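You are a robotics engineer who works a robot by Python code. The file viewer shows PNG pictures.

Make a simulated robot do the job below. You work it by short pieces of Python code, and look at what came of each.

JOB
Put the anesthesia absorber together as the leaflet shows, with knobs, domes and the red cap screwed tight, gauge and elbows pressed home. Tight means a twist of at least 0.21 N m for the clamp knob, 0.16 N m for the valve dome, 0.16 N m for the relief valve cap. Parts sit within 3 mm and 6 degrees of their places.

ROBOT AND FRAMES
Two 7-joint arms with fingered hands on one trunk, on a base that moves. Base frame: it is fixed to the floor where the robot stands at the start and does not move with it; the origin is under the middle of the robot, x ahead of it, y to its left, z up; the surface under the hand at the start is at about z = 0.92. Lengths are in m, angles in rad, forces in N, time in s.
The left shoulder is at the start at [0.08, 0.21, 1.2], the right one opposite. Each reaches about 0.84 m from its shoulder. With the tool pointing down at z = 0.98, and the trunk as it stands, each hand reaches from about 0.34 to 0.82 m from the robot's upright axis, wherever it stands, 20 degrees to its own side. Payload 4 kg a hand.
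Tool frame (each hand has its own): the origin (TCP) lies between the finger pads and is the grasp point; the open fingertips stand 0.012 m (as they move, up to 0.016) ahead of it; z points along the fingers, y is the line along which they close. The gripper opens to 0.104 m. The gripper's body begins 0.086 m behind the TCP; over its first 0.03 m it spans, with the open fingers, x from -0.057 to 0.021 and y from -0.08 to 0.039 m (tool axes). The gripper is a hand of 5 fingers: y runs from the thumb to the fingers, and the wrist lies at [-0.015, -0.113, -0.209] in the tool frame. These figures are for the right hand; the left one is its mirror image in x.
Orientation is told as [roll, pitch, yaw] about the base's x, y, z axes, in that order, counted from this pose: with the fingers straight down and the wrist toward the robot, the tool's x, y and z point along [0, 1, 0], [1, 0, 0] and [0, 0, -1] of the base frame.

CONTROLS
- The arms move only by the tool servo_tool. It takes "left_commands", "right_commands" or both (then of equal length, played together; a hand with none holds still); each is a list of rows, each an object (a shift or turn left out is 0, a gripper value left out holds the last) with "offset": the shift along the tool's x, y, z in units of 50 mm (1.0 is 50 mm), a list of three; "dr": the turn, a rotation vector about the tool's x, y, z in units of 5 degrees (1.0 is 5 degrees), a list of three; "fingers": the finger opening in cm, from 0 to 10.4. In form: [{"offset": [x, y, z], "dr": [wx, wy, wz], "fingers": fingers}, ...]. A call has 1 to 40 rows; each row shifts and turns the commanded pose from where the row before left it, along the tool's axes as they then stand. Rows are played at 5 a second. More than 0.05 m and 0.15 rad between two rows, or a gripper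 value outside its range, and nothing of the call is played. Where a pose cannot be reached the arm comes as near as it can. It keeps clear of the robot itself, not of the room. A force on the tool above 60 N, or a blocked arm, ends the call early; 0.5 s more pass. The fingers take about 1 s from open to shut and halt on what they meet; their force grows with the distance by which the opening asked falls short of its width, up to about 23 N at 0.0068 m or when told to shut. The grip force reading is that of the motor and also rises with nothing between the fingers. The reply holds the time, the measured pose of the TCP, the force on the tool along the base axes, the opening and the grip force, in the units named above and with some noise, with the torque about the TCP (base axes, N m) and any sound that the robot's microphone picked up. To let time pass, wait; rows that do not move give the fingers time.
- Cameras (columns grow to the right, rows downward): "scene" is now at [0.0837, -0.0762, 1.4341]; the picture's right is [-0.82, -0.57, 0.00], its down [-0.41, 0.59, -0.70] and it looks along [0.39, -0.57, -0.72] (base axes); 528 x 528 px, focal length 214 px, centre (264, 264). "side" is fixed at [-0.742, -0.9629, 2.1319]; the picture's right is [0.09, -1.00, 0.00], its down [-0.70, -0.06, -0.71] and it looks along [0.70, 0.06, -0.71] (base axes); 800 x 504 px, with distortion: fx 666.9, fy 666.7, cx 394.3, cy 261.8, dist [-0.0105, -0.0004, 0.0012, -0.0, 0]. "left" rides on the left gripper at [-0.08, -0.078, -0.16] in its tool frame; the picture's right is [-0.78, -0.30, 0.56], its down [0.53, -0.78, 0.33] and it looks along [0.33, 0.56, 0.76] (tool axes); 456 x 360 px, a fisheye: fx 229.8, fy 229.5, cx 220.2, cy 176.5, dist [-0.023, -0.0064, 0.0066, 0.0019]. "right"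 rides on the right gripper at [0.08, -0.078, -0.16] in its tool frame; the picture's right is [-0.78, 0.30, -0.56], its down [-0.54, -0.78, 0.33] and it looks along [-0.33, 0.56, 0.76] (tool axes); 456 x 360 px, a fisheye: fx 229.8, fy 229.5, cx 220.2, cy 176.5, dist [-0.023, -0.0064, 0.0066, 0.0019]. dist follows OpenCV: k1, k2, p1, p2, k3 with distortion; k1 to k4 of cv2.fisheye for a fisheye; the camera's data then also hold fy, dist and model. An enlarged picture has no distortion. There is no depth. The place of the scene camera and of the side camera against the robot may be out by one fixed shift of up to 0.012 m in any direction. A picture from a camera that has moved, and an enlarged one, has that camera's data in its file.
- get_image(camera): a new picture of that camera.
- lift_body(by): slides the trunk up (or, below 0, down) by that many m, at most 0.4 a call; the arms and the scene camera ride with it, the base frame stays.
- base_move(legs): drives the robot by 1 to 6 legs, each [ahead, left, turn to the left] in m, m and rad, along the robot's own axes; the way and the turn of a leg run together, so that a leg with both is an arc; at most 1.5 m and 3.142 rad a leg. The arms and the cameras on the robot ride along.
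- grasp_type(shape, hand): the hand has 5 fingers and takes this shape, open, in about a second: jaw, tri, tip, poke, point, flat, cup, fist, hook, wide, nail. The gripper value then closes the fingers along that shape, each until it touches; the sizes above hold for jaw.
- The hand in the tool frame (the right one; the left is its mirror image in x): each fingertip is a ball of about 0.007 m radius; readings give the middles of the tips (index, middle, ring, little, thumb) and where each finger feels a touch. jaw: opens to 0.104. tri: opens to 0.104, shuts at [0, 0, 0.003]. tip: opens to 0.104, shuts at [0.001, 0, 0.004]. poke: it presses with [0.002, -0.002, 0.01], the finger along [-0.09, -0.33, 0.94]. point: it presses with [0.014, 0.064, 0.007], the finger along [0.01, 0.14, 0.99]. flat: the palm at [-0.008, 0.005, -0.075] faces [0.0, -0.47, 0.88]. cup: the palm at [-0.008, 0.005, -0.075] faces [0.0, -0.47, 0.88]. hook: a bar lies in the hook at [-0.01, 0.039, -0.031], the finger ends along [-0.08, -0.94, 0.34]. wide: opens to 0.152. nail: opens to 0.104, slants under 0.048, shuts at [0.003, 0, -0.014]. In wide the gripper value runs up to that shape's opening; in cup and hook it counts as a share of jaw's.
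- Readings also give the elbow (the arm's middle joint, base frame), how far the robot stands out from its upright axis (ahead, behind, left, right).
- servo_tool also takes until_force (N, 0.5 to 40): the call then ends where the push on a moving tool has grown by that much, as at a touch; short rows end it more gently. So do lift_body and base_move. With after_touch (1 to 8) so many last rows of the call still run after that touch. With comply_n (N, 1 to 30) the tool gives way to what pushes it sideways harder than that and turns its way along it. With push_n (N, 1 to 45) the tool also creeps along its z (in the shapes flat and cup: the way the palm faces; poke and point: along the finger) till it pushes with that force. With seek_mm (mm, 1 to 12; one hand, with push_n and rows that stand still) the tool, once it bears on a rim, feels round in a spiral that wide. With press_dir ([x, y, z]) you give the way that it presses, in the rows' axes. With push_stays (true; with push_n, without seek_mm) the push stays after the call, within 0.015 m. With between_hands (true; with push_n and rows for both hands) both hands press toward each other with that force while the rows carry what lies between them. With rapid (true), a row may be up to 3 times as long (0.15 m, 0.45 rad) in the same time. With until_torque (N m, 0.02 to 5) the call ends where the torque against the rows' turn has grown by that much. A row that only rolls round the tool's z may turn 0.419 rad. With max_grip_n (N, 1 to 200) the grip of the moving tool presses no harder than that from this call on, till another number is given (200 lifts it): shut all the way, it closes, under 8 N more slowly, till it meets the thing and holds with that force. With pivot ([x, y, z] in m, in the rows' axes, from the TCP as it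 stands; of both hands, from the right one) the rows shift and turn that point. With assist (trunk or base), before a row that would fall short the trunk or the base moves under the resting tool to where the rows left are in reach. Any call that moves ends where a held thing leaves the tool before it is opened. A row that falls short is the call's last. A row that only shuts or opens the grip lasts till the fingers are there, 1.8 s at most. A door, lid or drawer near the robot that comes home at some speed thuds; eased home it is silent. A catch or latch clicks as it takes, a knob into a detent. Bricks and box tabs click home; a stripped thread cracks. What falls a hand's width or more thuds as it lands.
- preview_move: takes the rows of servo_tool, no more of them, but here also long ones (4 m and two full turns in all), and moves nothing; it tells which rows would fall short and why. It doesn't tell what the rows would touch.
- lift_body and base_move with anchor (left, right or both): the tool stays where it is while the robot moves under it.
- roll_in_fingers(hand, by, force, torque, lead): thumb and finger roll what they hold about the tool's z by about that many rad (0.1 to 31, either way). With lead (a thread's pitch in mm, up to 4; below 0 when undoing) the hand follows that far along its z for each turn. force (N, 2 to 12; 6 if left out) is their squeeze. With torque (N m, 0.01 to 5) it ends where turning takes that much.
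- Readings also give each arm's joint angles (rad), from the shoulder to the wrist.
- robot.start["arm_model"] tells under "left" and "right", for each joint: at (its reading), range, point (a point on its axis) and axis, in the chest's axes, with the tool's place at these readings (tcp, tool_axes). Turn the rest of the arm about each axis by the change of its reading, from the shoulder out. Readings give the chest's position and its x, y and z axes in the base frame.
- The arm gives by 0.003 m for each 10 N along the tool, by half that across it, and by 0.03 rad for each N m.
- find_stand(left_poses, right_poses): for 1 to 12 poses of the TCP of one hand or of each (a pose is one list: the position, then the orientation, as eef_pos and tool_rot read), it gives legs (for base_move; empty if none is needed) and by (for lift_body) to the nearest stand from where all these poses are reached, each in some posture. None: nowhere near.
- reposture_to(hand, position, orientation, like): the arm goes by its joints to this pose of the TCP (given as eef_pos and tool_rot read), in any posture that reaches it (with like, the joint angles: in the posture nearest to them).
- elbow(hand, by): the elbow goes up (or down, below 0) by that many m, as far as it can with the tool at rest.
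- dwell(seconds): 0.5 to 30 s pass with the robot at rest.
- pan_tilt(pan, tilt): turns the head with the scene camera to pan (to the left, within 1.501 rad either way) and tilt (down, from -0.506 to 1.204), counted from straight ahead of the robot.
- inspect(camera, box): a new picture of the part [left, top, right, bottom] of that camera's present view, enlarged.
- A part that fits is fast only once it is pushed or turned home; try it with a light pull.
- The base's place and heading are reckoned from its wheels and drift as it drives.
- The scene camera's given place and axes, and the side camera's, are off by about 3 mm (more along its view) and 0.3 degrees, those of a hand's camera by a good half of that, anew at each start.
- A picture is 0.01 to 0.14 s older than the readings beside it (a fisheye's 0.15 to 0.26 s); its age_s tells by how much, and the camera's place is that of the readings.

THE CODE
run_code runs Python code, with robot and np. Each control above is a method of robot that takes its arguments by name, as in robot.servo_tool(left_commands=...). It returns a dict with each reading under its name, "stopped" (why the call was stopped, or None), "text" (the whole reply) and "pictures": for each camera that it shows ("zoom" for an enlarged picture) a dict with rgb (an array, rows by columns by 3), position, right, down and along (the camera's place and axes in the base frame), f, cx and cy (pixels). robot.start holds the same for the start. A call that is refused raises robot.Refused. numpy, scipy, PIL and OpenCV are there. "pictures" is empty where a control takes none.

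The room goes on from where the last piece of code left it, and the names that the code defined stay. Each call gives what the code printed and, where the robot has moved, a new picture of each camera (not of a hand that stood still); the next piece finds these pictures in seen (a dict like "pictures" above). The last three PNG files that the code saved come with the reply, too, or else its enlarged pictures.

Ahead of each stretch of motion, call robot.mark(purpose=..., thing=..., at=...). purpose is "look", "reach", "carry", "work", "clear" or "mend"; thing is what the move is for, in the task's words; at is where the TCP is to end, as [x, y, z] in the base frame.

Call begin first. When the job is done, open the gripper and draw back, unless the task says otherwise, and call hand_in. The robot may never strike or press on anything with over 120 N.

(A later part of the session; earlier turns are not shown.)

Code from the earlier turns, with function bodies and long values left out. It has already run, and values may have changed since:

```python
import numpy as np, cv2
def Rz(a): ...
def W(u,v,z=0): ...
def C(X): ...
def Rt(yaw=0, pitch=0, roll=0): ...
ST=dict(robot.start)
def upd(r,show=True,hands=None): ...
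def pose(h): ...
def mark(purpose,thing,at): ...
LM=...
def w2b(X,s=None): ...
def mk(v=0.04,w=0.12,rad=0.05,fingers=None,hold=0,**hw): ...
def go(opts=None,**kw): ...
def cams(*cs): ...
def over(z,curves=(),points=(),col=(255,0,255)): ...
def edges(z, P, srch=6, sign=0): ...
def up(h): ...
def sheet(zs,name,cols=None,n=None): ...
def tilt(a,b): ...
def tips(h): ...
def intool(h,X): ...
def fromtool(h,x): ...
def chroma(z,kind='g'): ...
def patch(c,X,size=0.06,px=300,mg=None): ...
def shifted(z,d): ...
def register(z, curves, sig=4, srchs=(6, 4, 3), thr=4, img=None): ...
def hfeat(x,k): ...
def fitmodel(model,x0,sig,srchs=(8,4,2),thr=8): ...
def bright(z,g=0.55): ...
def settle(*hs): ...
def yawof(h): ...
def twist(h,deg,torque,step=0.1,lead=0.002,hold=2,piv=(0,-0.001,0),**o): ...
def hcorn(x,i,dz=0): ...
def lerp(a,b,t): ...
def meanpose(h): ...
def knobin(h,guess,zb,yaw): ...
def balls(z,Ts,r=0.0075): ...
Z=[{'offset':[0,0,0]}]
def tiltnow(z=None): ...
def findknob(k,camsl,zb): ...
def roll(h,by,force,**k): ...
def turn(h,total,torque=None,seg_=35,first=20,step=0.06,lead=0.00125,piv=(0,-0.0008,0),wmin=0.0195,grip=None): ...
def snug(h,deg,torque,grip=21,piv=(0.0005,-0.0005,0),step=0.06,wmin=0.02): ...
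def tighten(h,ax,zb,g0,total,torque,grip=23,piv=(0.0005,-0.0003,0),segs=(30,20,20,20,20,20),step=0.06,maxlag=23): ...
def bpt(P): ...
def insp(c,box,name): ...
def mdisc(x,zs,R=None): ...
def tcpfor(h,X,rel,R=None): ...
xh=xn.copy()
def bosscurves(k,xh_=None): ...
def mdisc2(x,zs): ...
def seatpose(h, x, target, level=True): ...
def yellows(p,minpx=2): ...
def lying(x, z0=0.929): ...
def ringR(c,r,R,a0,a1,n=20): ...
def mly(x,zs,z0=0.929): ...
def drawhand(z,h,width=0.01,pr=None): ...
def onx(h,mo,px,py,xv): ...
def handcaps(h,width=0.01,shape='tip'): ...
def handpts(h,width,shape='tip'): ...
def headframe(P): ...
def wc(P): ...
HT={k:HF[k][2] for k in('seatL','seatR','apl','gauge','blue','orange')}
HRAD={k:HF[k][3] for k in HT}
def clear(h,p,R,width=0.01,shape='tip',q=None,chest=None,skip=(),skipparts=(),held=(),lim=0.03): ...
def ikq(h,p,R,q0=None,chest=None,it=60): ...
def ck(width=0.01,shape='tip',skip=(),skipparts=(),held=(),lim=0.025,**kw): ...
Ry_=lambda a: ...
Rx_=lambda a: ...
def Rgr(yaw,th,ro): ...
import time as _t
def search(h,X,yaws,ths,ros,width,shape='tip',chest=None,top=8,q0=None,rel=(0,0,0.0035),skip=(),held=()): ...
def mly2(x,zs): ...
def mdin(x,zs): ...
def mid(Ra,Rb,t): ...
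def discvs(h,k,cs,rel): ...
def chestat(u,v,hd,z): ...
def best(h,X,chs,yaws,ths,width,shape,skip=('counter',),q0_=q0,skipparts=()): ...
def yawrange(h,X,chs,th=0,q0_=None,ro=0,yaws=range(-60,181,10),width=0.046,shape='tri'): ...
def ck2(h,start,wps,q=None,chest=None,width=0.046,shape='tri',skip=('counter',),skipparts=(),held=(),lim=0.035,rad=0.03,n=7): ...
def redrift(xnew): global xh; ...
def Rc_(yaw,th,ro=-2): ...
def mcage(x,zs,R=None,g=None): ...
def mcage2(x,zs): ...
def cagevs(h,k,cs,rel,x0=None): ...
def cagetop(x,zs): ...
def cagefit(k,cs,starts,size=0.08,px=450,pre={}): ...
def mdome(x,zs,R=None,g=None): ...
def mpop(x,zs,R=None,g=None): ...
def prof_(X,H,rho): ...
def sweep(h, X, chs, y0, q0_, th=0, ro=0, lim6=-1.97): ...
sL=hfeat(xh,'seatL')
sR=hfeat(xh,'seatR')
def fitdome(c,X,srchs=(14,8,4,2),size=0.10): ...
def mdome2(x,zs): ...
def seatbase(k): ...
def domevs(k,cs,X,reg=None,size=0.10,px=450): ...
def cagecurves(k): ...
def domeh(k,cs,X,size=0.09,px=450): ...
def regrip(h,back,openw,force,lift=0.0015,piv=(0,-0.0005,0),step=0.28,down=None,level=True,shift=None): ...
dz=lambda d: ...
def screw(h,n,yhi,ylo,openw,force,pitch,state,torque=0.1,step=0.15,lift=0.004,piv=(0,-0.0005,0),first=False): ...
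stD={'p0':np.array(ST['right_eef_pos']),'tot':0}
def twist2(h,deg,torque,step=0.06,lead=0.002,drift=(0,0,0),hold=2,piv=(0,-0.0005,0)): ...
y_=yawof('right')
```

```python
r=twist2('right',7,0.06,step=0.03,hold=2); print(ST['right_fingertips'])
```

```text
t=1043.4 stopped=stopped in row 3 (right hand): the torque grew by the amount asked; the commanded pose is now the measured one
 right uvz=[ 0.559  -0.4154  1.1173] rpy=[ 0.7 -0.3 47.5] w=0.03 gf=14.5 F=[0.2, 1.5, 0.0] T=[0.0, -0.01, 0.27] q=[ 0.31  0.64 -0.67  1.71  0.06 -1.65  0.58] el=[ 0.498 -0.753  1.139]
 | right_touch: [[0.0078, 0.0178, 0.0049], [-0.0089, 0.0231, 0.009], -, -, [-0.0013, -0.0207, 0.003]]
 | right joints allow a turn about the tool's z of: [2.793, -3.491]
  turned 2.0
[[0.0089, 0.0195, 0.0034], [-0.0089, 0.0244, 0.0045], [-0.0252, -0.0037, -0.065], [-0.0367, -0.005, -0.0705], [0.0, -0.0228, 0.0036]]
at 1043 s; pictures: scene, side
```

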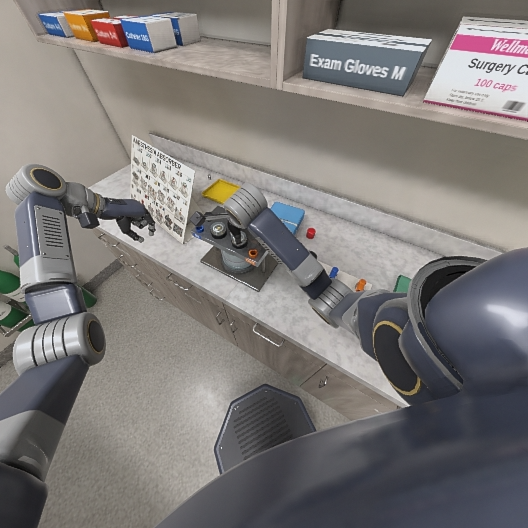

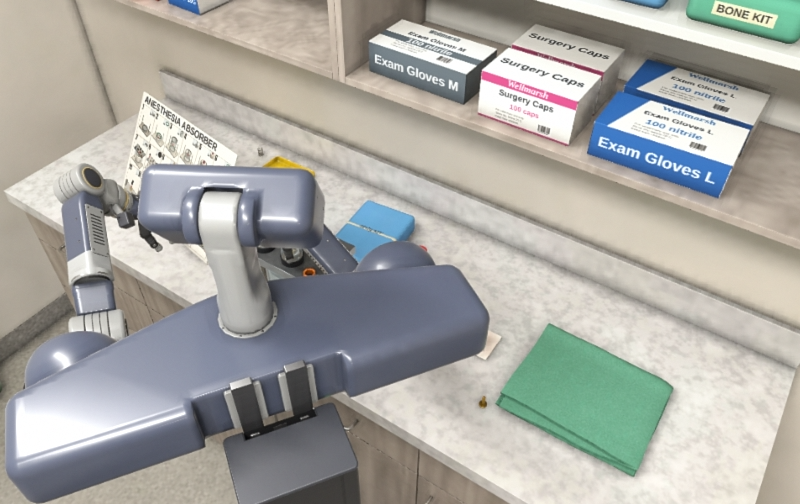

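```python
cams('right','left'); za=[bright(patch(c,sR+up(0.008),0.09,450)) for c in('left','right')]
p_,R_=pose('right'); dz=lambda d:[float(a) for a in R_.T@up(d)/0.05]
mark('clear','clear dome',p_+up(0.04))
r=robot.servo_tool(right_commands=[{'fingers':5.3}]); upd(r,hands=['right']); print(ST['right_fingertips'])
if ST['right_gripper_width']>0.048:
    r=robot.servo_tool(right_commands=[{'offset':dz(d)} for d in(0.005,0.012,0.016,0.012)]+Z); upd(r,hands=['right'])
settle('right'); cams()
sheet(za+[bright(patch('scene',(sL+sR)/2,0.16,450))]+[bright(patch(c,sR+up(0.008),0.09,450)) for c in('left','right','scene')],'g2.png',3,450);
```

```text
t=1044.9 stopped=None
 right uvz=[ 0.5593 -0.4162  1.1208] rpy=[ 0.7 -0.6 46.9] w=0.0534 gf=0.0 F=[0.3, 0.5, 2.4] T=[-0.02, 0.02, -0.01] q=[ 0.31  0.64 -0.67  1.71  0.06 -1.66  0.59] el=[ 0.499 -0.752  1.141]
 | left_mean force: [-0.03, -0.14, 0.05]
 | right_mean force: [-0.36, 0.27, 1.16]
 | right joints allow a turn about the tool's z of: [2.793, -3.491]
[[0.0077, 0.0332, 0.0044], [-0.009, 0.0336, 0.0038], [-0.0247, -0.0073, -0.0551], [-0.036, -0.0077, -0.062], [-0.0004, -0.0351, 0.0029]]
t=1046.7 stopped=None
 right uvz=[ 0.5586 -0.4156  1.1615] rpy=[ 0.7 -0.2 46.9] w=0.0533 gf=0.1 F=[0.3, 0.7, 1.0] T=[0.05, -0.01, 0.01] q=[ 0.28  0.75 -0.62  1.73  0.11 -1.78  0.59] el=[ 0.512 -0.729  1.162]
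 | right joints allow a turn about the tool's z of: [0.524, -2.793]
at 1047 s; pictures: scene, right, side, g2.png
```

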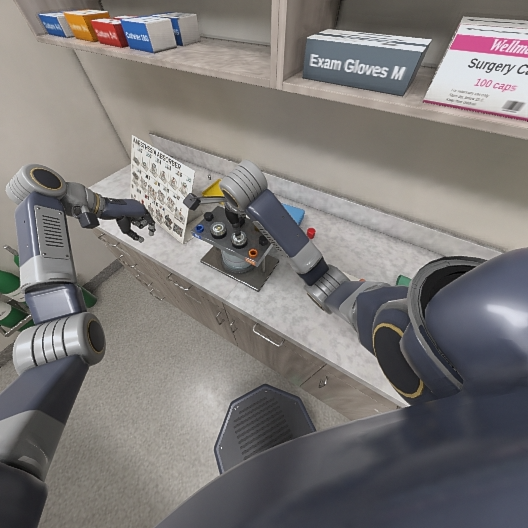

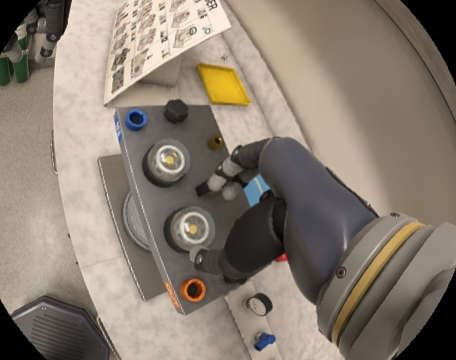

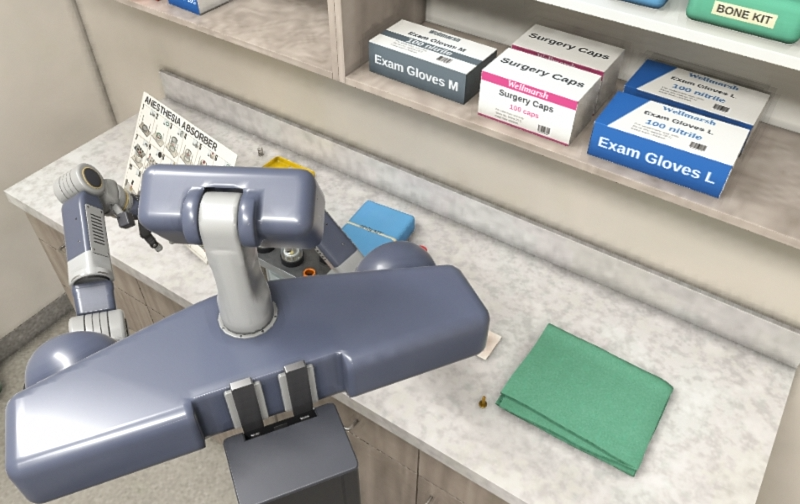

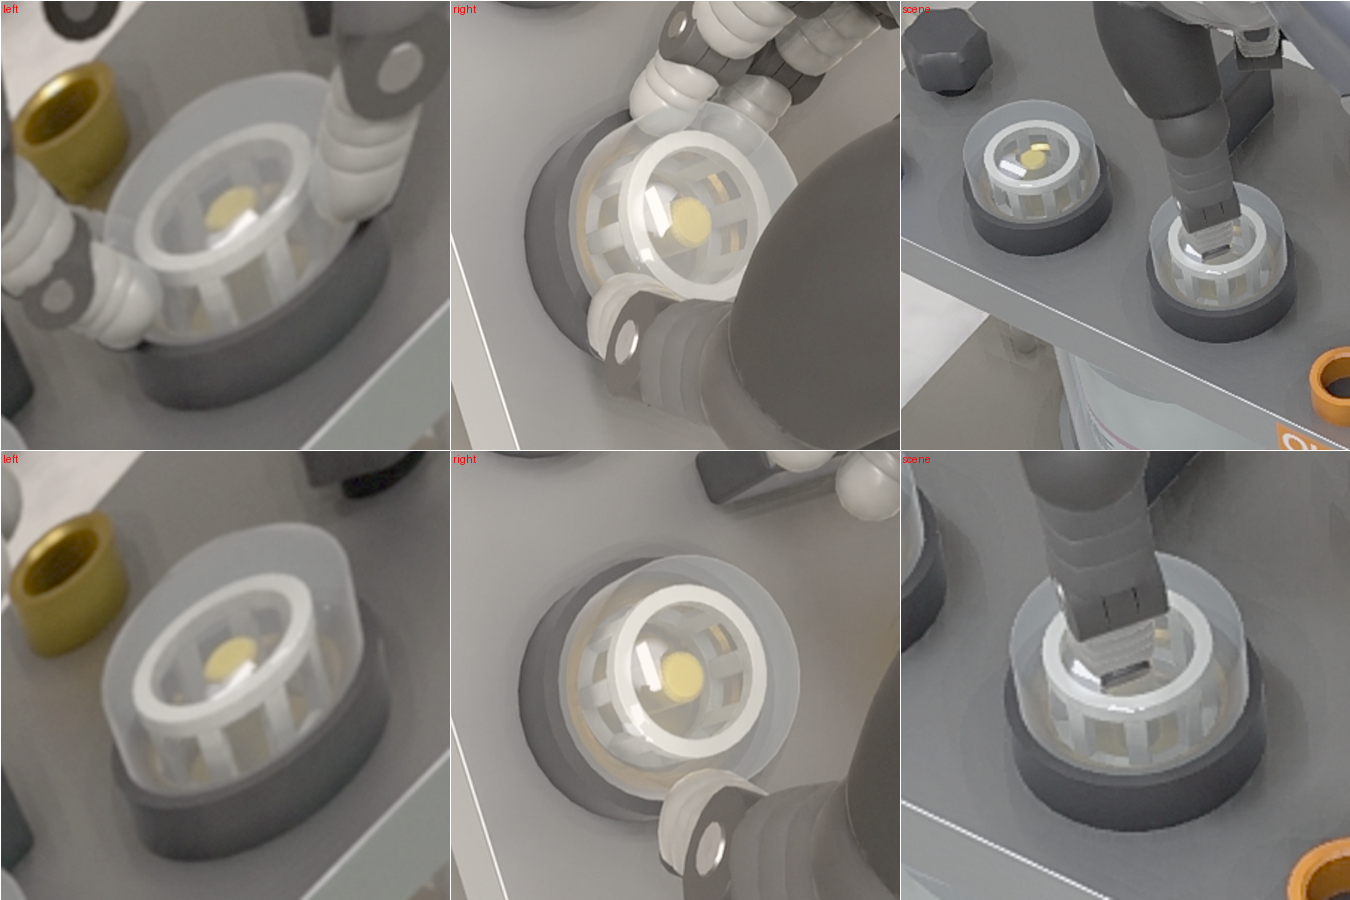

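```python
HT['seatR']=0.035; HRAD['seatR']=0.026
pop=w2b(LM['pop']); p_,R_=pose('right'); Rg=Rt(5); gp=pop+up(0.027)
WP=[(W(0.57,-0.58,1.15),Rt(35)),(gp+W(0,0.03,0.09),Rt(10)),(gp+up(0.03),Rg)]
ck2('right',pose('right'),WP+[(gp,Rg)],width=0.03,rad=0.05)
cmd,pl=mk(right=WP,v=0.04,w=0.14,rad=0.05); t_=robot.preview_move(**cmd)['text']; print(t_[:100])
if 'every row is in reach' in t_:
    mark('reach','brass poppet',gp)
    r=go(right=WP,v=0.04,w=0.14,rad=0.05)
    r=robot.grasp_type(shape='tip',hand='right'); upd(r,hands=['right']); settle('right'); cams()
    z=patch('right',pop+up(0.012),0.06,450); xp,q=fitmodel(lambda x:mpop(x,[chroma(z,'y')]),pop,[0.005,0.005,0.0003],srchs=(25,14,7,3),thr=4); print(C(xp),(C(xp-pop)*1000).round(1),q,intool('right',xp))
    sheet([over(z,[P for _,P in mpop(xp,[z])]),bright(patch('scene',hfeat(xh,'apl'),0.05,450)),bright(patch('side',hfeat(xh,'apl'),0.05,450))],'g2.png',3,450);
```

```text
right ikerr 0.0000 q [ 1.32 -0.49  0.19  2.06  0.47 -1.05 -0.66] q6min -1.95 q4 1.72..2.47 q7min -0.66 [(('b_seatR', 'tips'), (0.0248, 0.1)), (('knobR', 'tips'), (0.0324, 0.17)), (('b_seatR', 'index'), (0.0342, 0.12))]
every row is in reach
right fingertips at the last pose, as now bent (base frame): [[0.108, -1.084, 
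t=1050.3 stopped=None
 right uvz=[ 0.5912 -0.9041  0.9755] rpy=[ 0.2 -0.2  5. ] w=0.0533 gf=0.1 F=[-0.2, -0.3, 0.8] T=[-0.02, 0.0, 0.01] q=[ 1.31 -0.48  0.21  2.15  0.46 -1.13 -0.62] el=[ 0.213 -0.799  1.133]
 | right joints allow a turn about the tool's z of: [1.92, -1.047]
   right err uvz mm [ 1.2  1.1 -0.5] deg [ 0.25 -0.21 -0.01]
t=1051.2 stopped=None
 right uvz=[ 0.5917 -0.9042  0.976 ] rpy=[ 0.2 -0.2  5.1] w=0.0971 gf=0.0 F=[-0.2, 0.7, -0.9] T=[0.02, -0.04, 0.0] q=[ 1.31 -0.48  0.21  2.15  0.46 -1.13 -0.62] el=[ 0.215 -0.8    1.134]
[ 0.5934 -0.9079  0.9188] [ 3.3 -2.7 -0.2] (134, 0.68) [-0.0028 -0.0007  0.0577]
at 1058 s; pictures: scene, right, side, g2.png
```

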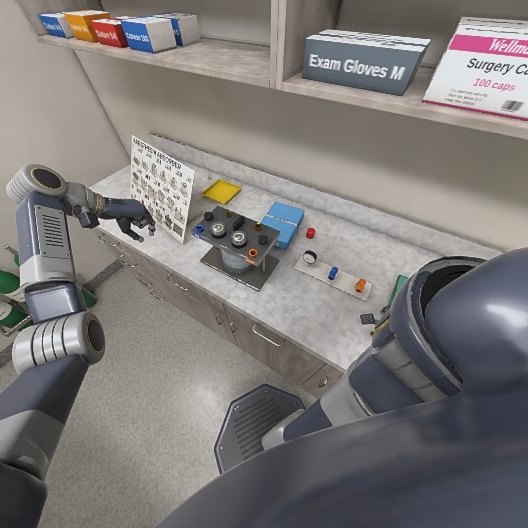

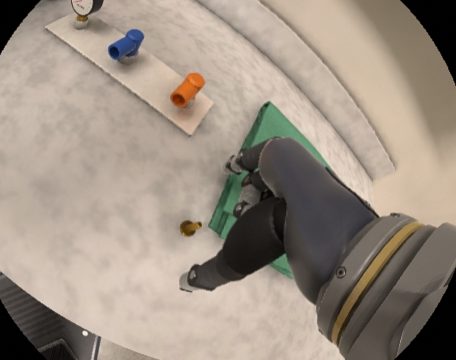

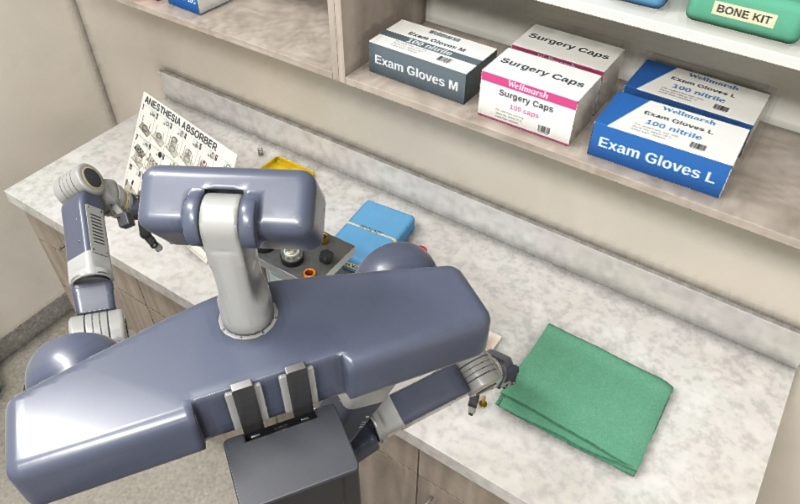

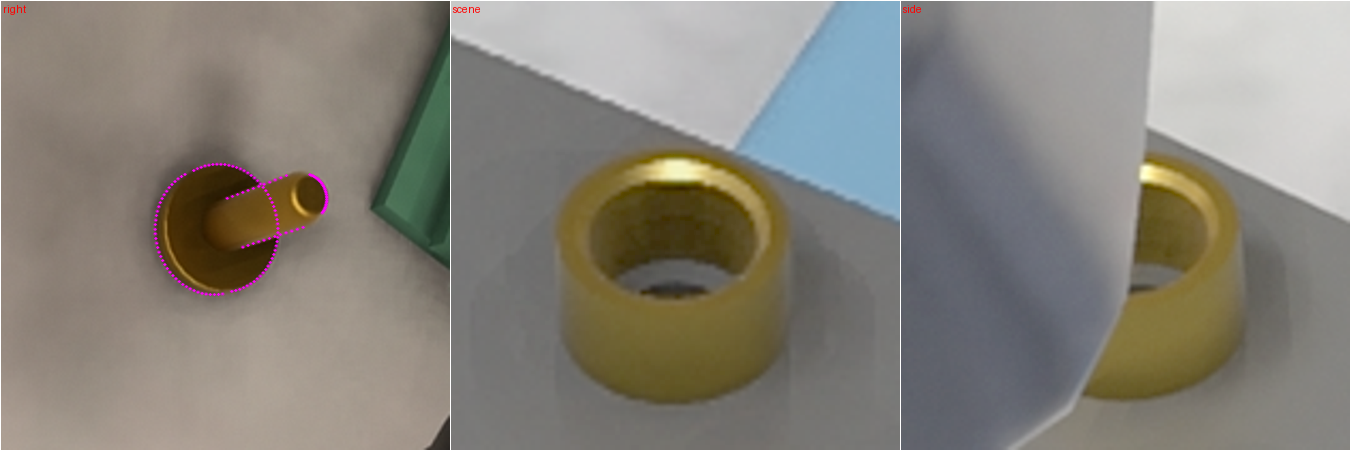

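```python
Rg=Rt(5); gp=xp+up(0.027-0.005+0.0036)-Rg@np.array([0.0005,-0.0007,0])+up(0.001)
r=go(right=[(gp+up(0.012),Rg),(gp,Rg)],v=0.007,rad=0.008,fingers=1.8,hold=2); settle('right'); cams('right','side')
z=patch('right',xp+up(0.015),0.06,450); xp2,q=fitmodel(lambda x:mpop(x,[chroma(z,'y')]),xp,[0.003,0.003,0.0003],srchs=(12,7,3),thr=4); print(C(xp2),q,intool('right',xp2+up(0.022))); print(ST['right_fingertips'])
zd=patch('side',xp+up(0.015),0.07,450)
sheet([over(bright(z),[P for _,P in mpop(xp2,[z])]),over(bright(zd),[P for _,P in mpop(xp2,[zd])],points=tips('right')[[0,4]])],'g2.png',3,450);
```

```text
t=1061.8 stopped=None
 right uvz=[ 0.5913 -0.9085  0.9427] rpy=[-0.1  0.2  5.2] w=0.0168 gf=0.1 F=[-0.4, -0.1, 0.0] T=[0.03, -0.02, 0.01] q=[ 1.29 -0.49  0.21  2.05  0.48 -1.04 -0.66] el=[ 0.211 -0.8    1.134]
 | left_mean force: [-0.12, -0.32, 0.22]
 | right_mean force: [-0.24, 0.16, 0.12]
 | right joints allow a turn about the tool's z of: [1.92, -1.222]
   right err uvz mm [-2.8 -0.1 -2.7] deg [-0.08  0.22  0.16]
[ 0.5918 -0.9065  0.9186] (116, 0.28) [ 0.0011 -0.0003  0.004 ]
[[-0.0002, 0.0158, 0.0044], [-0.0089, -0.0033, -0.0469], [-0.0248, -0.0065, -0.0549], [-0.036, -0.0077, -0.062], [0.0002, -0.0169, 0.0029]]
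at 1062 s; pictures: scene, right, side, g2.png
```

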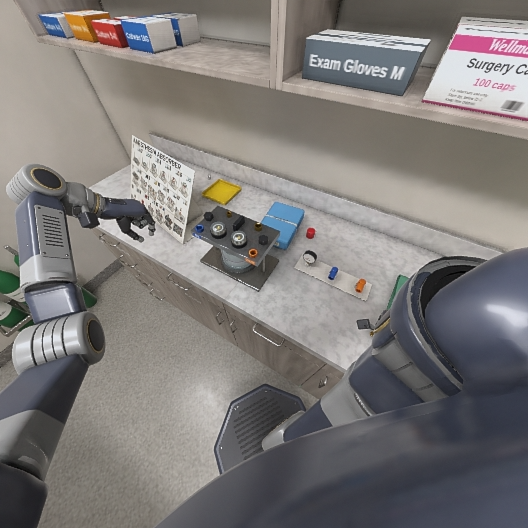

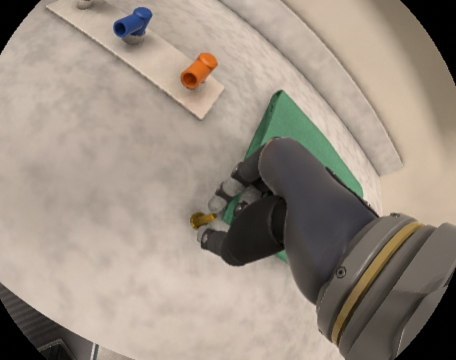

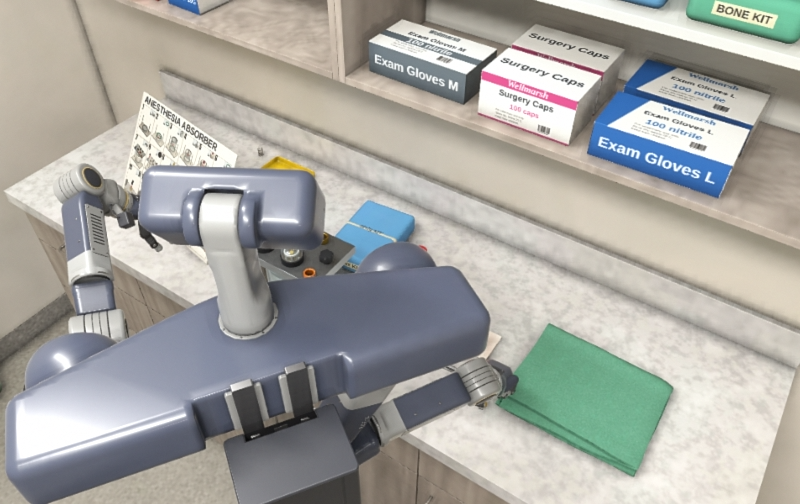

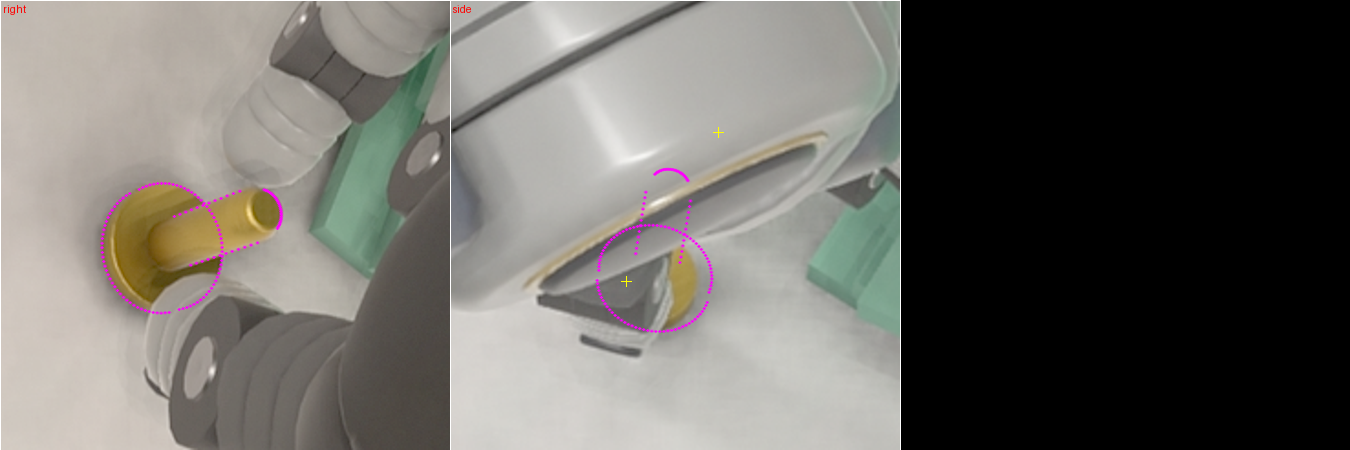

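```python
aplp=hfeat(xh,'apl'); relp=np.array([0.0005,-0.0005,0.026]); p_,R_=pose('right')
Rs_=Rt(105); hov=aplp+up(0.007)-Rs_@relp
WP=[(p_+up(0.06),R_),(W(0.63,-0.66,1.12),Rt(50)),(hov+W(0.005,-0.05,0.022),Rt(98)),(hov+up(0.012),Rs_),(hov,Rs_)]
hp_=[(relp+[0.007*np.cos(a),0.007*np.sin(a),-0.002],0.002) for a in np.arange(0,6.2,1)]
q=ck2('right',pose('right'),WP,held=hp_,width=0.007,shape='tip',skip=('counter','b_apl'),rad=0.03)
ck2('right',(hov,Rs_),[(hov-up(0.022),Rs_)],q,width=0.014,shape='tip',skip=('counter','b_apl'))
cmd,pl=mk(right=WP,v=0.04,w=0.14,rad=0.03,hold=2); print(robot.preview_move(**cmd)['text'][:60],len(cmd['right_commands']))
r=robot.servo_tool(right_commands=[{'offset':[0.0006/0.05,0,0]},{'offset':[0,0,0]},{'fingers':0.0}],max_grip_n=3); upd(r,hands=['right'])
T_=np.array(ST['right_fingertips']); print(T_[[0,4]],np.linalg.norm(T_[0]-T_[4]))
```

```text
right ikerr 0.0000 q [ 0.5   0.86 -0.38  1.29  0.82 -1.65 -0.74] q6min -1.82 q4 1.29..2.35 q7min -0.74 [(('head', 'held'), (0.0217, 0.98)), (('can', 'held'), (0.0217, 0.98)), (('knobR', 'held'), (0.0307, 0.86))]
right ikerr 0.0000 q [ 0.5   0.82 -0.39  1.28  0.81 -1.6  -0.77] q6min -1.65 q4 1.28..1.29 q7min -0.77 [(('head', 'tips'), (0.0147, 0.67)), (('can', 'tips'), (0.0147, 0.67)), (('fin', 'index'), (0.0247, 0.67)), (('head', 'index'), (0.0247, 0.67)), (('can', 'index'), (0.0247, 0.67)), (('fin', 'tips'), (0.0259, 0.67)), (('fin', 'curl'), (0.0278, 0.67))]
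every row is in reach
right fingertips at the last pose, as  21
t=1063.6 stopped=None
 right uvz=[ 0.5911 -0.908   0.9437] rpy=[0.  0.4 5.1] w=0.0045 gf=3.5 F=[0.6, -0.3, 0.7] T=[0.03, -0.02, 0.02] q=[ 1.29 -0.49  0.21  2.05  0.47 -1.04 -0.66] el=[ 0.21  -0.802  1.135]
 | left_mean force: [-0.18, -0.21, -0.05]
 | right_mean force: [0.08, -0.11, 0.08]
 | right_touch: [[0.0011, 0.0018, 0.0039], -, -, -, [0.0006, -0.0049, 0.0034]]
 | right joints allow a turn about the tool's z of: [1.92, -1.222]
[[ 0.0026  0.0075  0.0035]
 [-0.0001 -0.0108  0.002 ]] 0.01855882539386585
at 1064 s; pictures: scene, right, side
```

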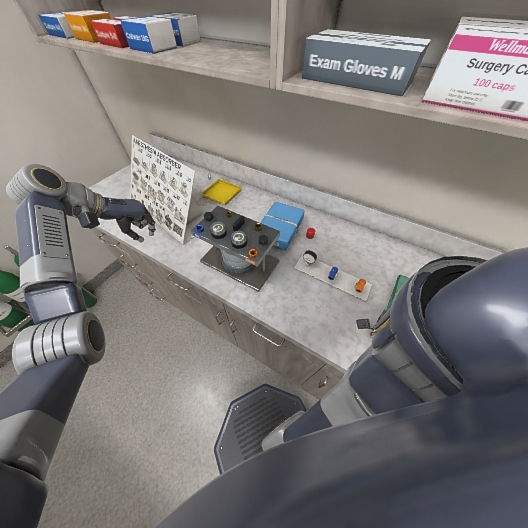

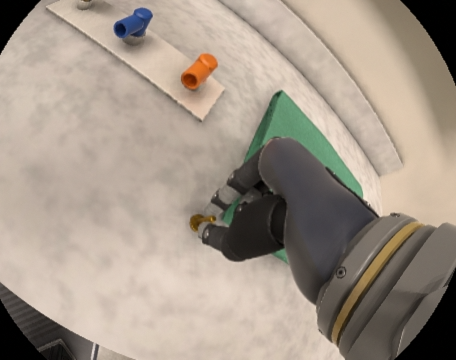

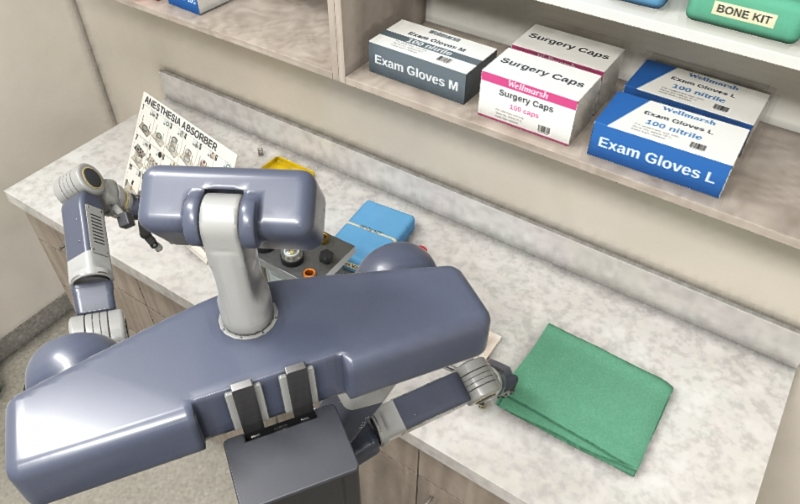

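```python
settle('right'); cams('right')
z=patch('right',xp+up(0.015),0.05,450)
def mpop2(x,zs): return mpop(x[:3],zs,tilt(x[3],x[4]))
xq,q=fitmodel(lambda x:mpop2(x,[chroma(z,'y')]),np.r_[xp2,0,0],[0.003,0.003,0.0003,0.05,0.05],srchs=(12,7,3),thr=4); print(q,np.degrees(xq[3:]),intool('right',xq[:3]+tilt(*xq[3:])[:,2]*0.022),intool('right',xq[:3]))
sheet([over(bright(z),[P for _,P in mpop2(xq,[z])],points=tips('right')[[0,4]])],'g2.png',3,450);
```

```text
(106, 0.28) [ 0.1427 -0.2292] [ 0.0005 -0.0021  0.0046] [ 0.0006 -0.0019  0.0266]
at 1064 s; pictures: g2.png
```

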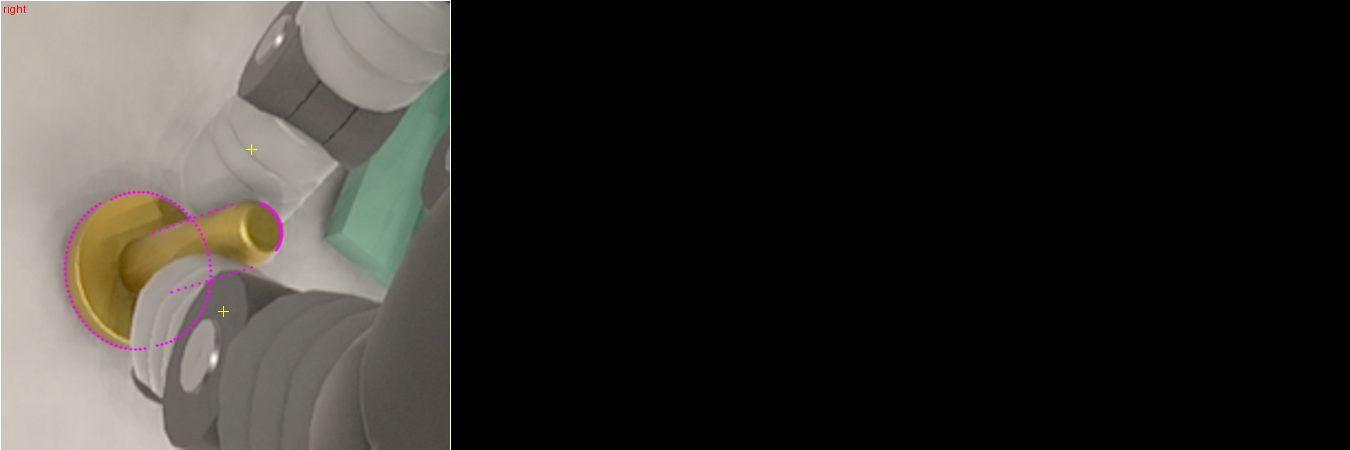

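```python
mark('carry','brass poppet',hov)
r=robot.servo_tool(**cmd); upd(r,hands=['right']); T_=np.array(ST['right_fingertips']); print(T_[[0,4]],np.linalg.norm(T_[0]-T_[4]))
settle('right'); cams('left','right','scene')
relp=np.array([0.0006,-0.0015,0.0266])
def partvs(k,cs,X,model,size=0.06,px=450,srchs=(12,7,4,2),x0t=(0,0),kind=None,reg=None):
    s_=hfeat(xh,k); zs=[]; reg=reg or bosscurves(k)
    for c in cs:
        z=patch(c,(s_+X)/2+up(0.004),size,px); zs.append(register(z,reg,sig=12,srchs=(16,8,4),img=chroma(z,'y') if k not in('blue','orange') else None))
    zi=[chroma(z,kind) if kind else z for z in zs]
    x,q=fitmodel(lambda x:model(x,zi),np.r_[X,x0t],[0.003,0.003,0.003,0.1,0.1],srchs=srchs,thr=4)
    print('part-boss uvz mm',(C(x[:3]-s_)*1000).round(1),'tilt',np.degrees(x[3:]).round(1),q,'in tool',intool('right',x[:3]))
    sheet([over(over(bright(z),reg(z),col=(0,255,255)),[P for _,P in model(x,[z])]) for z in zs],'g2.png',3,px); return x
xd=partvs('apl',('left','right','scene'),fromtool('right',relp),mpop2)
```

```text
t=1068.1 stopped=None
 right uvz=[ 0.6523 -0.4337  1.1351] rpy=[ -0.2   0.  104.7] w=0.0031 gf=3.0 F=[0.5, 0.4, -0.3] T=[0.02, 0.02, -0.01] q=[ 0.5   0.86 -0.39  1.31  0.82 -1.64 -0.73] el=[ 0.551 -0.75   1.179]
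 | left_mean force: [-0.02, 0.0, 0.16]
 | right_mean force: [0.45, -0.57, -0.43]
 | right_touch: [[0.0011, 0.0023, 0.0037], -, -, -, [0.0002, -0.0049, 0.0031]]
 | right joints allow a turn about the tool's z of: [3.142, -1.396]
[[ 0.0009  0.0072  0.0038]
 [ 0.0003 -0.011   0.0023]] 0.018271562604221896
  shift left [-0.3 10.9] (46, 0.4)
  shift right [  9.7 -14.3] (78, 0.38)
  shift scene [-3.2 -5.3] (75, 0.46)
part-boss uvz mm [3.4 0.5 6.6] tilt [-3.8 -3. ] (244, 0.25) in tool [-0.0007 -0.003   0.0277]
at 1068 s; pictures: scene, right, side, g2.png
```

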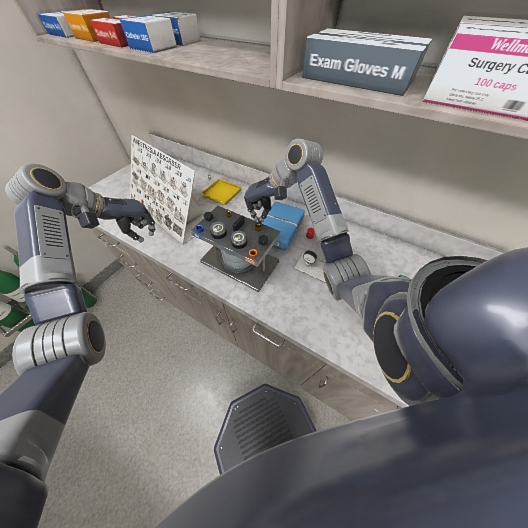

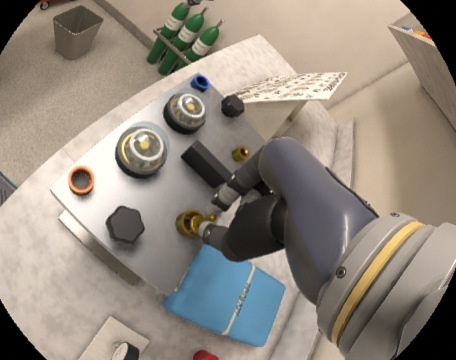

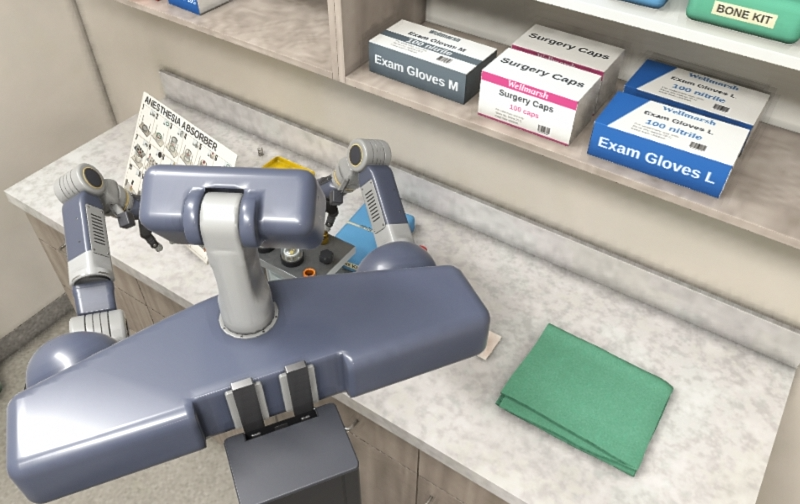

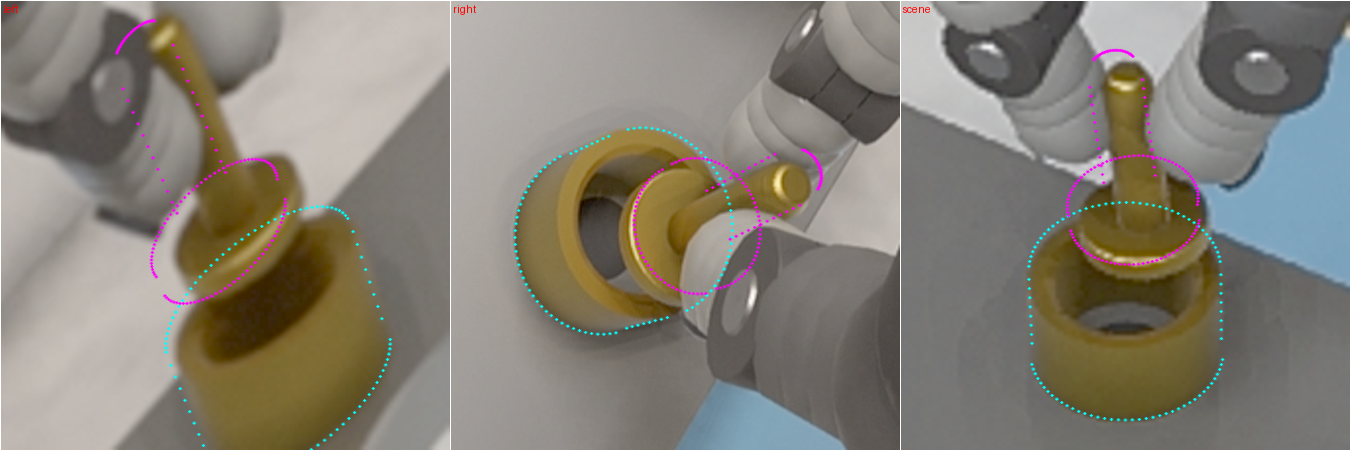

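```python
def regbest(z,curves,img=None,rng=(-14,0,14)):
    zi=img or z; best=None
    for a in rng:
        for b in rng:
            d,q=fitmodel(lambda d:[(shifted(zi,d),P) for P in curves(z)],[a,b],[15,15],srchs=(8,4,2),thr=4)
            sc=np.concatenate([np.minimum(edges(shifted(zi,d),P,1.5)[2],40) for P in curves(z)]).mean()
            if best is None or sc>best[0]: best=(sc,d,q)
    print('  shift',z.get('cam'),best[1].round(1),best[2],round(best[0],1)); return shifted(z,best[1])
def multifit(model,zi,x0,sig,starts,srchs=(7,4,2),thr=4):
    best=None
    for s in starts:
        x=np.array(x0,float); x[:3]+=W(*s)/1000
        x,q=fitmodel(lambda x:model(x,zi),x,sig,srchs=srchs,thr=thr)
        sc=np.concatenate([np.minimum(edges(z,P,1.5)[2],30) for z,P in model(x,zi)]).mean()
        if best is None or sc>best[0]: best=(sc,x,q)
    return best[1],best[2]+(round(best[0],1),)
ST7=[(0,0,0),(0,0,-2),(-1.5,0,-1),(1.5,0,-1),(0,1.5,-1),(0,-1.5,-1),(0,0,2)]
def partvs(k,cs,X,model,size=0.07,px=450,kind=None,reg=None,regkind='y',starts=ST7,h='right',x0t=(0,0),sigt=(0.1,0.1),dzc=0.004):
    s_=hfeat(xh,k); zs=[]; reg=reg or bosscurves(k)
    for c in cs:
        z=patch(c,(s_+X)/2+up(dzc),size,px); zs.append(regbest(z,reg,img=chroma(z,regkind) if regkind else None))
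    zi=[chroma(z,kind) if kind else z for z in zs]
    x,q=multifit(model,zi,np.r_[X,x0t],[0.003,0.003,0.003]+list(sigt),starts)
    print('part-boss uvz mm',(C(x[:3]-s_)*1000).round(1),'tilt',np.degrees(x[3:]).round(1),q,'in tool',intool(h,x[:3]))
    sheet([over(over(bright(z),reg(z),col=(0,255,255)),[P for _,P in model(x,[z])]) for z in zs],'g2.png',3,px); return x
t0=_t.time(); xd=partvs('apl',('left','right','scene'),fromtool('right',relp)-up(0.001),mpop2); print(_t.time()-t0)
```

```text
shift left [2.4 5.3] (64, 0.14) 10.3
  shift right [  8.2 -12. ] (71, 0.23) 20.7
  shift scene [-2.3 -4.3] (81, 0.3) 17.5
part-boss uvz mm [ 2.4 -1.3  5.4] tilt [-3.7 -0.2] (350, 0.32, np.float64(18.7)) in tool [ 0.0006 -0.0044  0.0288]
28.190824031829834
at 1068 s; pictures: g2.png
```

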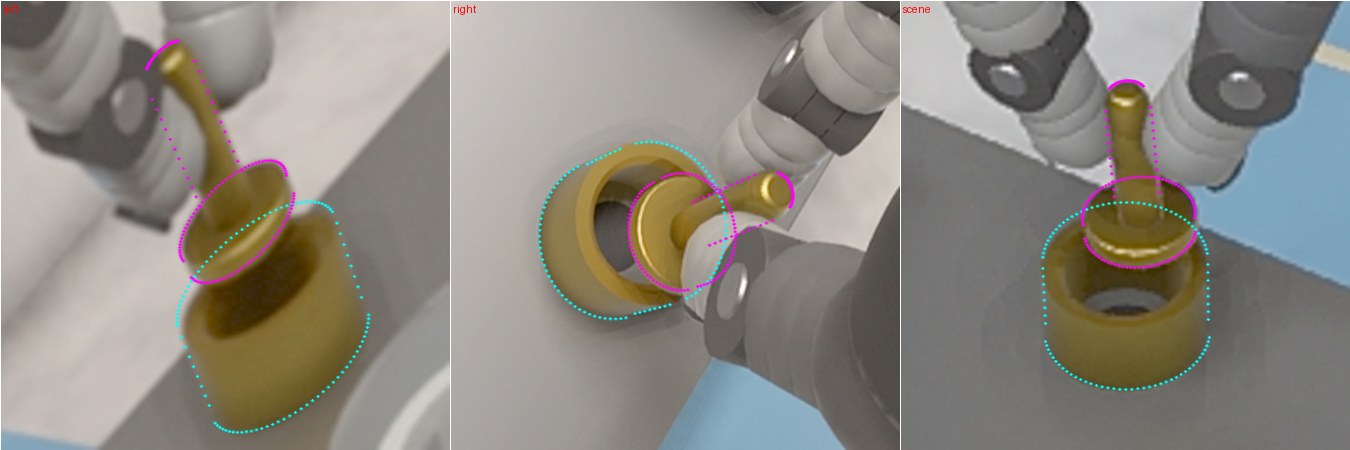

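```python
p1,R1=seatpose('right',xd,aplp+up(0.002)); rel_=intool('right',xd[:3])
r=go(right=[(p1,R1)],v=0.003,w=0.05,hold=2); settle('right'); cams('left','right','scene')
xd=partvs('apl',('left','right','scene'),fromtool('right',rel_),mpop2,starts=ST7[:3])
```

```text
t=1069.8 stopped=None
 right uvz=[ 0.6486 -0.4363  1.1315] rpy=[ -0.5  -3.6 104.7] w=0.0031 gf=3.2 F=[0.5, -0.6, 0.9] T=[-0.02, 0.05, 0.0] q=[ 0.52  0.8  -0.37  1.35  0.84 -1.6  -0.76] el=[ 0.544 -0.758  1.169]
 | left_mean force: [0.24, -0.11, -0.27]
 | right_mean force: [0.02, -0.29, -0.02]
 | right_touch: [[0.0006, 0.0026, 0.0044], -, -, -, [0.0001, -0.0048, 0.0034]]
 | right joints allow a turn about the tool's z of: [3.491, -1.571]
   right err uvz mm [-0.7 -2.5 -2.8] deg [-0.15  0.44 -0.05]
  shift left [4.3 2.9] (67, 0.16) 10.8
  shift right [  6.9 -14.5] (67, 0.27) 18.8
  shift scene [-2.5 -4.7] (82, 0.28) 17.1
part-boss uvz mm [-0.6 -0.8  1.1] tilt [-1.7 -0.8] (364, 0.23, np.float64(18.2)) in tool [-0.0002 -0.0052  0.0282]
at 1070 s; pictures: scene, right, side, g2.png
```

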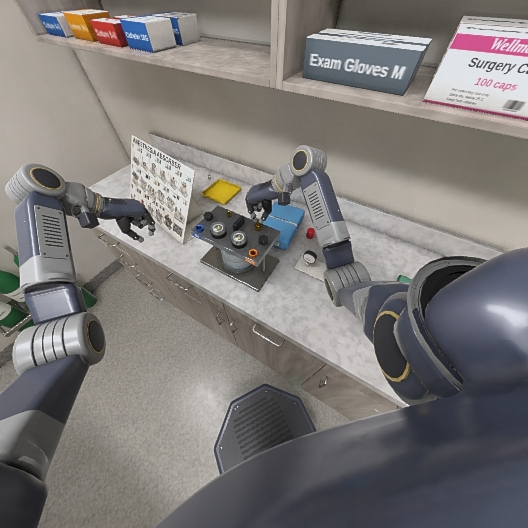

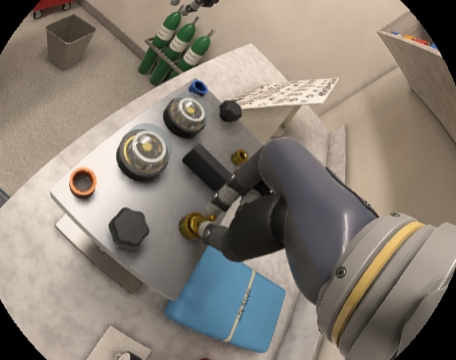

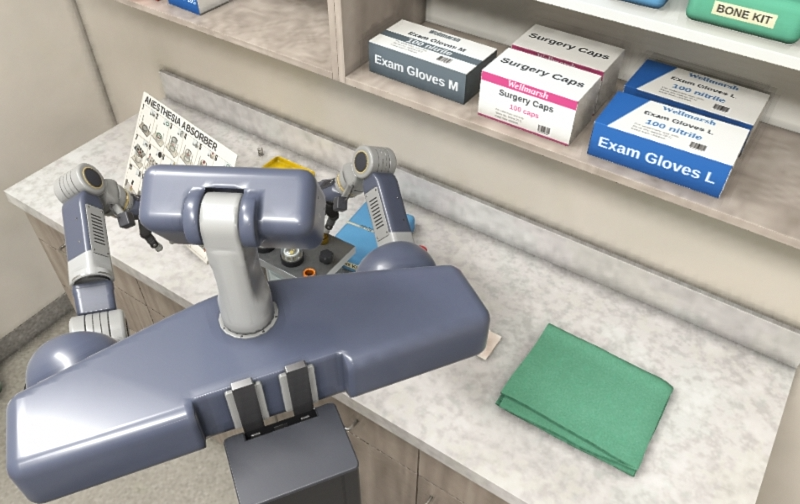

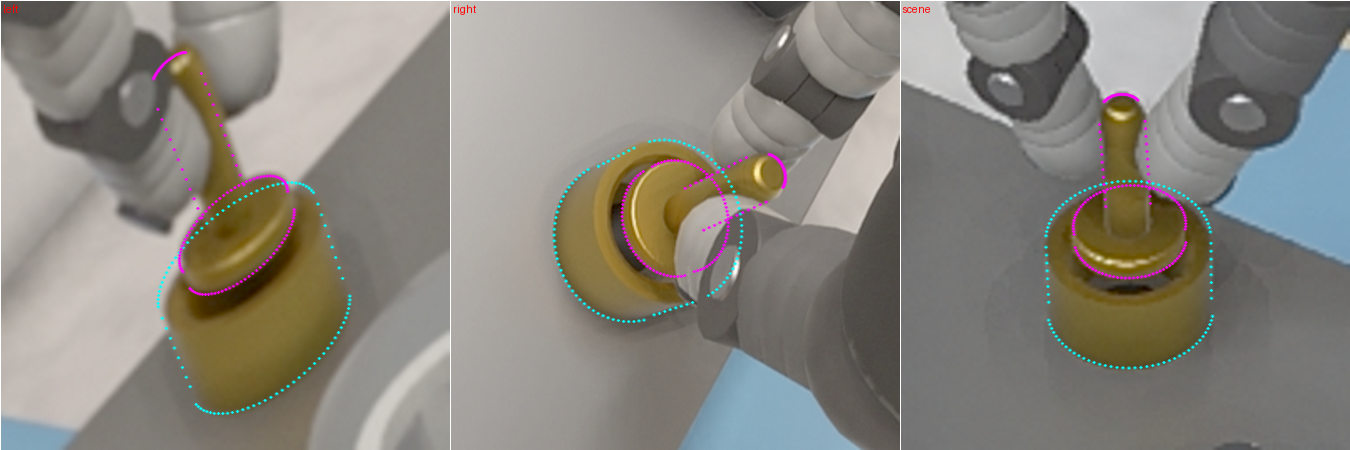

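```python
p_,R_=pose('right'); off=lambda d:[float(a) for a in R_.T@np.array(d)/0.05]
mark('carry','brass poppet',p_-up(0.014))
r=robot.servo_tool(right_commands=[{'offset':off(W(0.0006,0.0008,-0.0005))}]+[{'offset':off(up(-0.002))}]*7+Z*2,until_force=2.5); upd(r,hands=['right']); settle('right'); cams('left','right','scene')
print((pose('right')[0]-p_)*1000)
sheet([bright(patch(c,aplp+up(0.002),0.06,450)) for c in('left','right','scene')],'g2.png',3,450);
```

```text
t=1071.9 stopped=None
 right uvz=[ 0.648  -0.4335  1.1172] rpy=[ -0.5  -3.3 104.7] w=0.0017 gf=3.0 F=[0.6, 0.2, -0.1] T=[0.03, 0.03, -0.02] q=[ 0.52  0.78 -0.37  1.34  0.83 -1.58 -0.78] el=[ 0.538 -0.764  1.161]
 | left_mean force: [-0.1, -0.39, -0.02]
 | right_mean force: [0.2, 0.13, 0.19]
 | right_touch: [[0.0014, 0.001, 0.0045], -, -, -, [-0.0001, -0.0053, 0.0021]]
 | right joints allow a turn about the tool's z of: [3.491, -1.571]
[  2.2056  -0.5464 -12.4374]
at 1072 s; pictures: scene, right, side, g2.png
```

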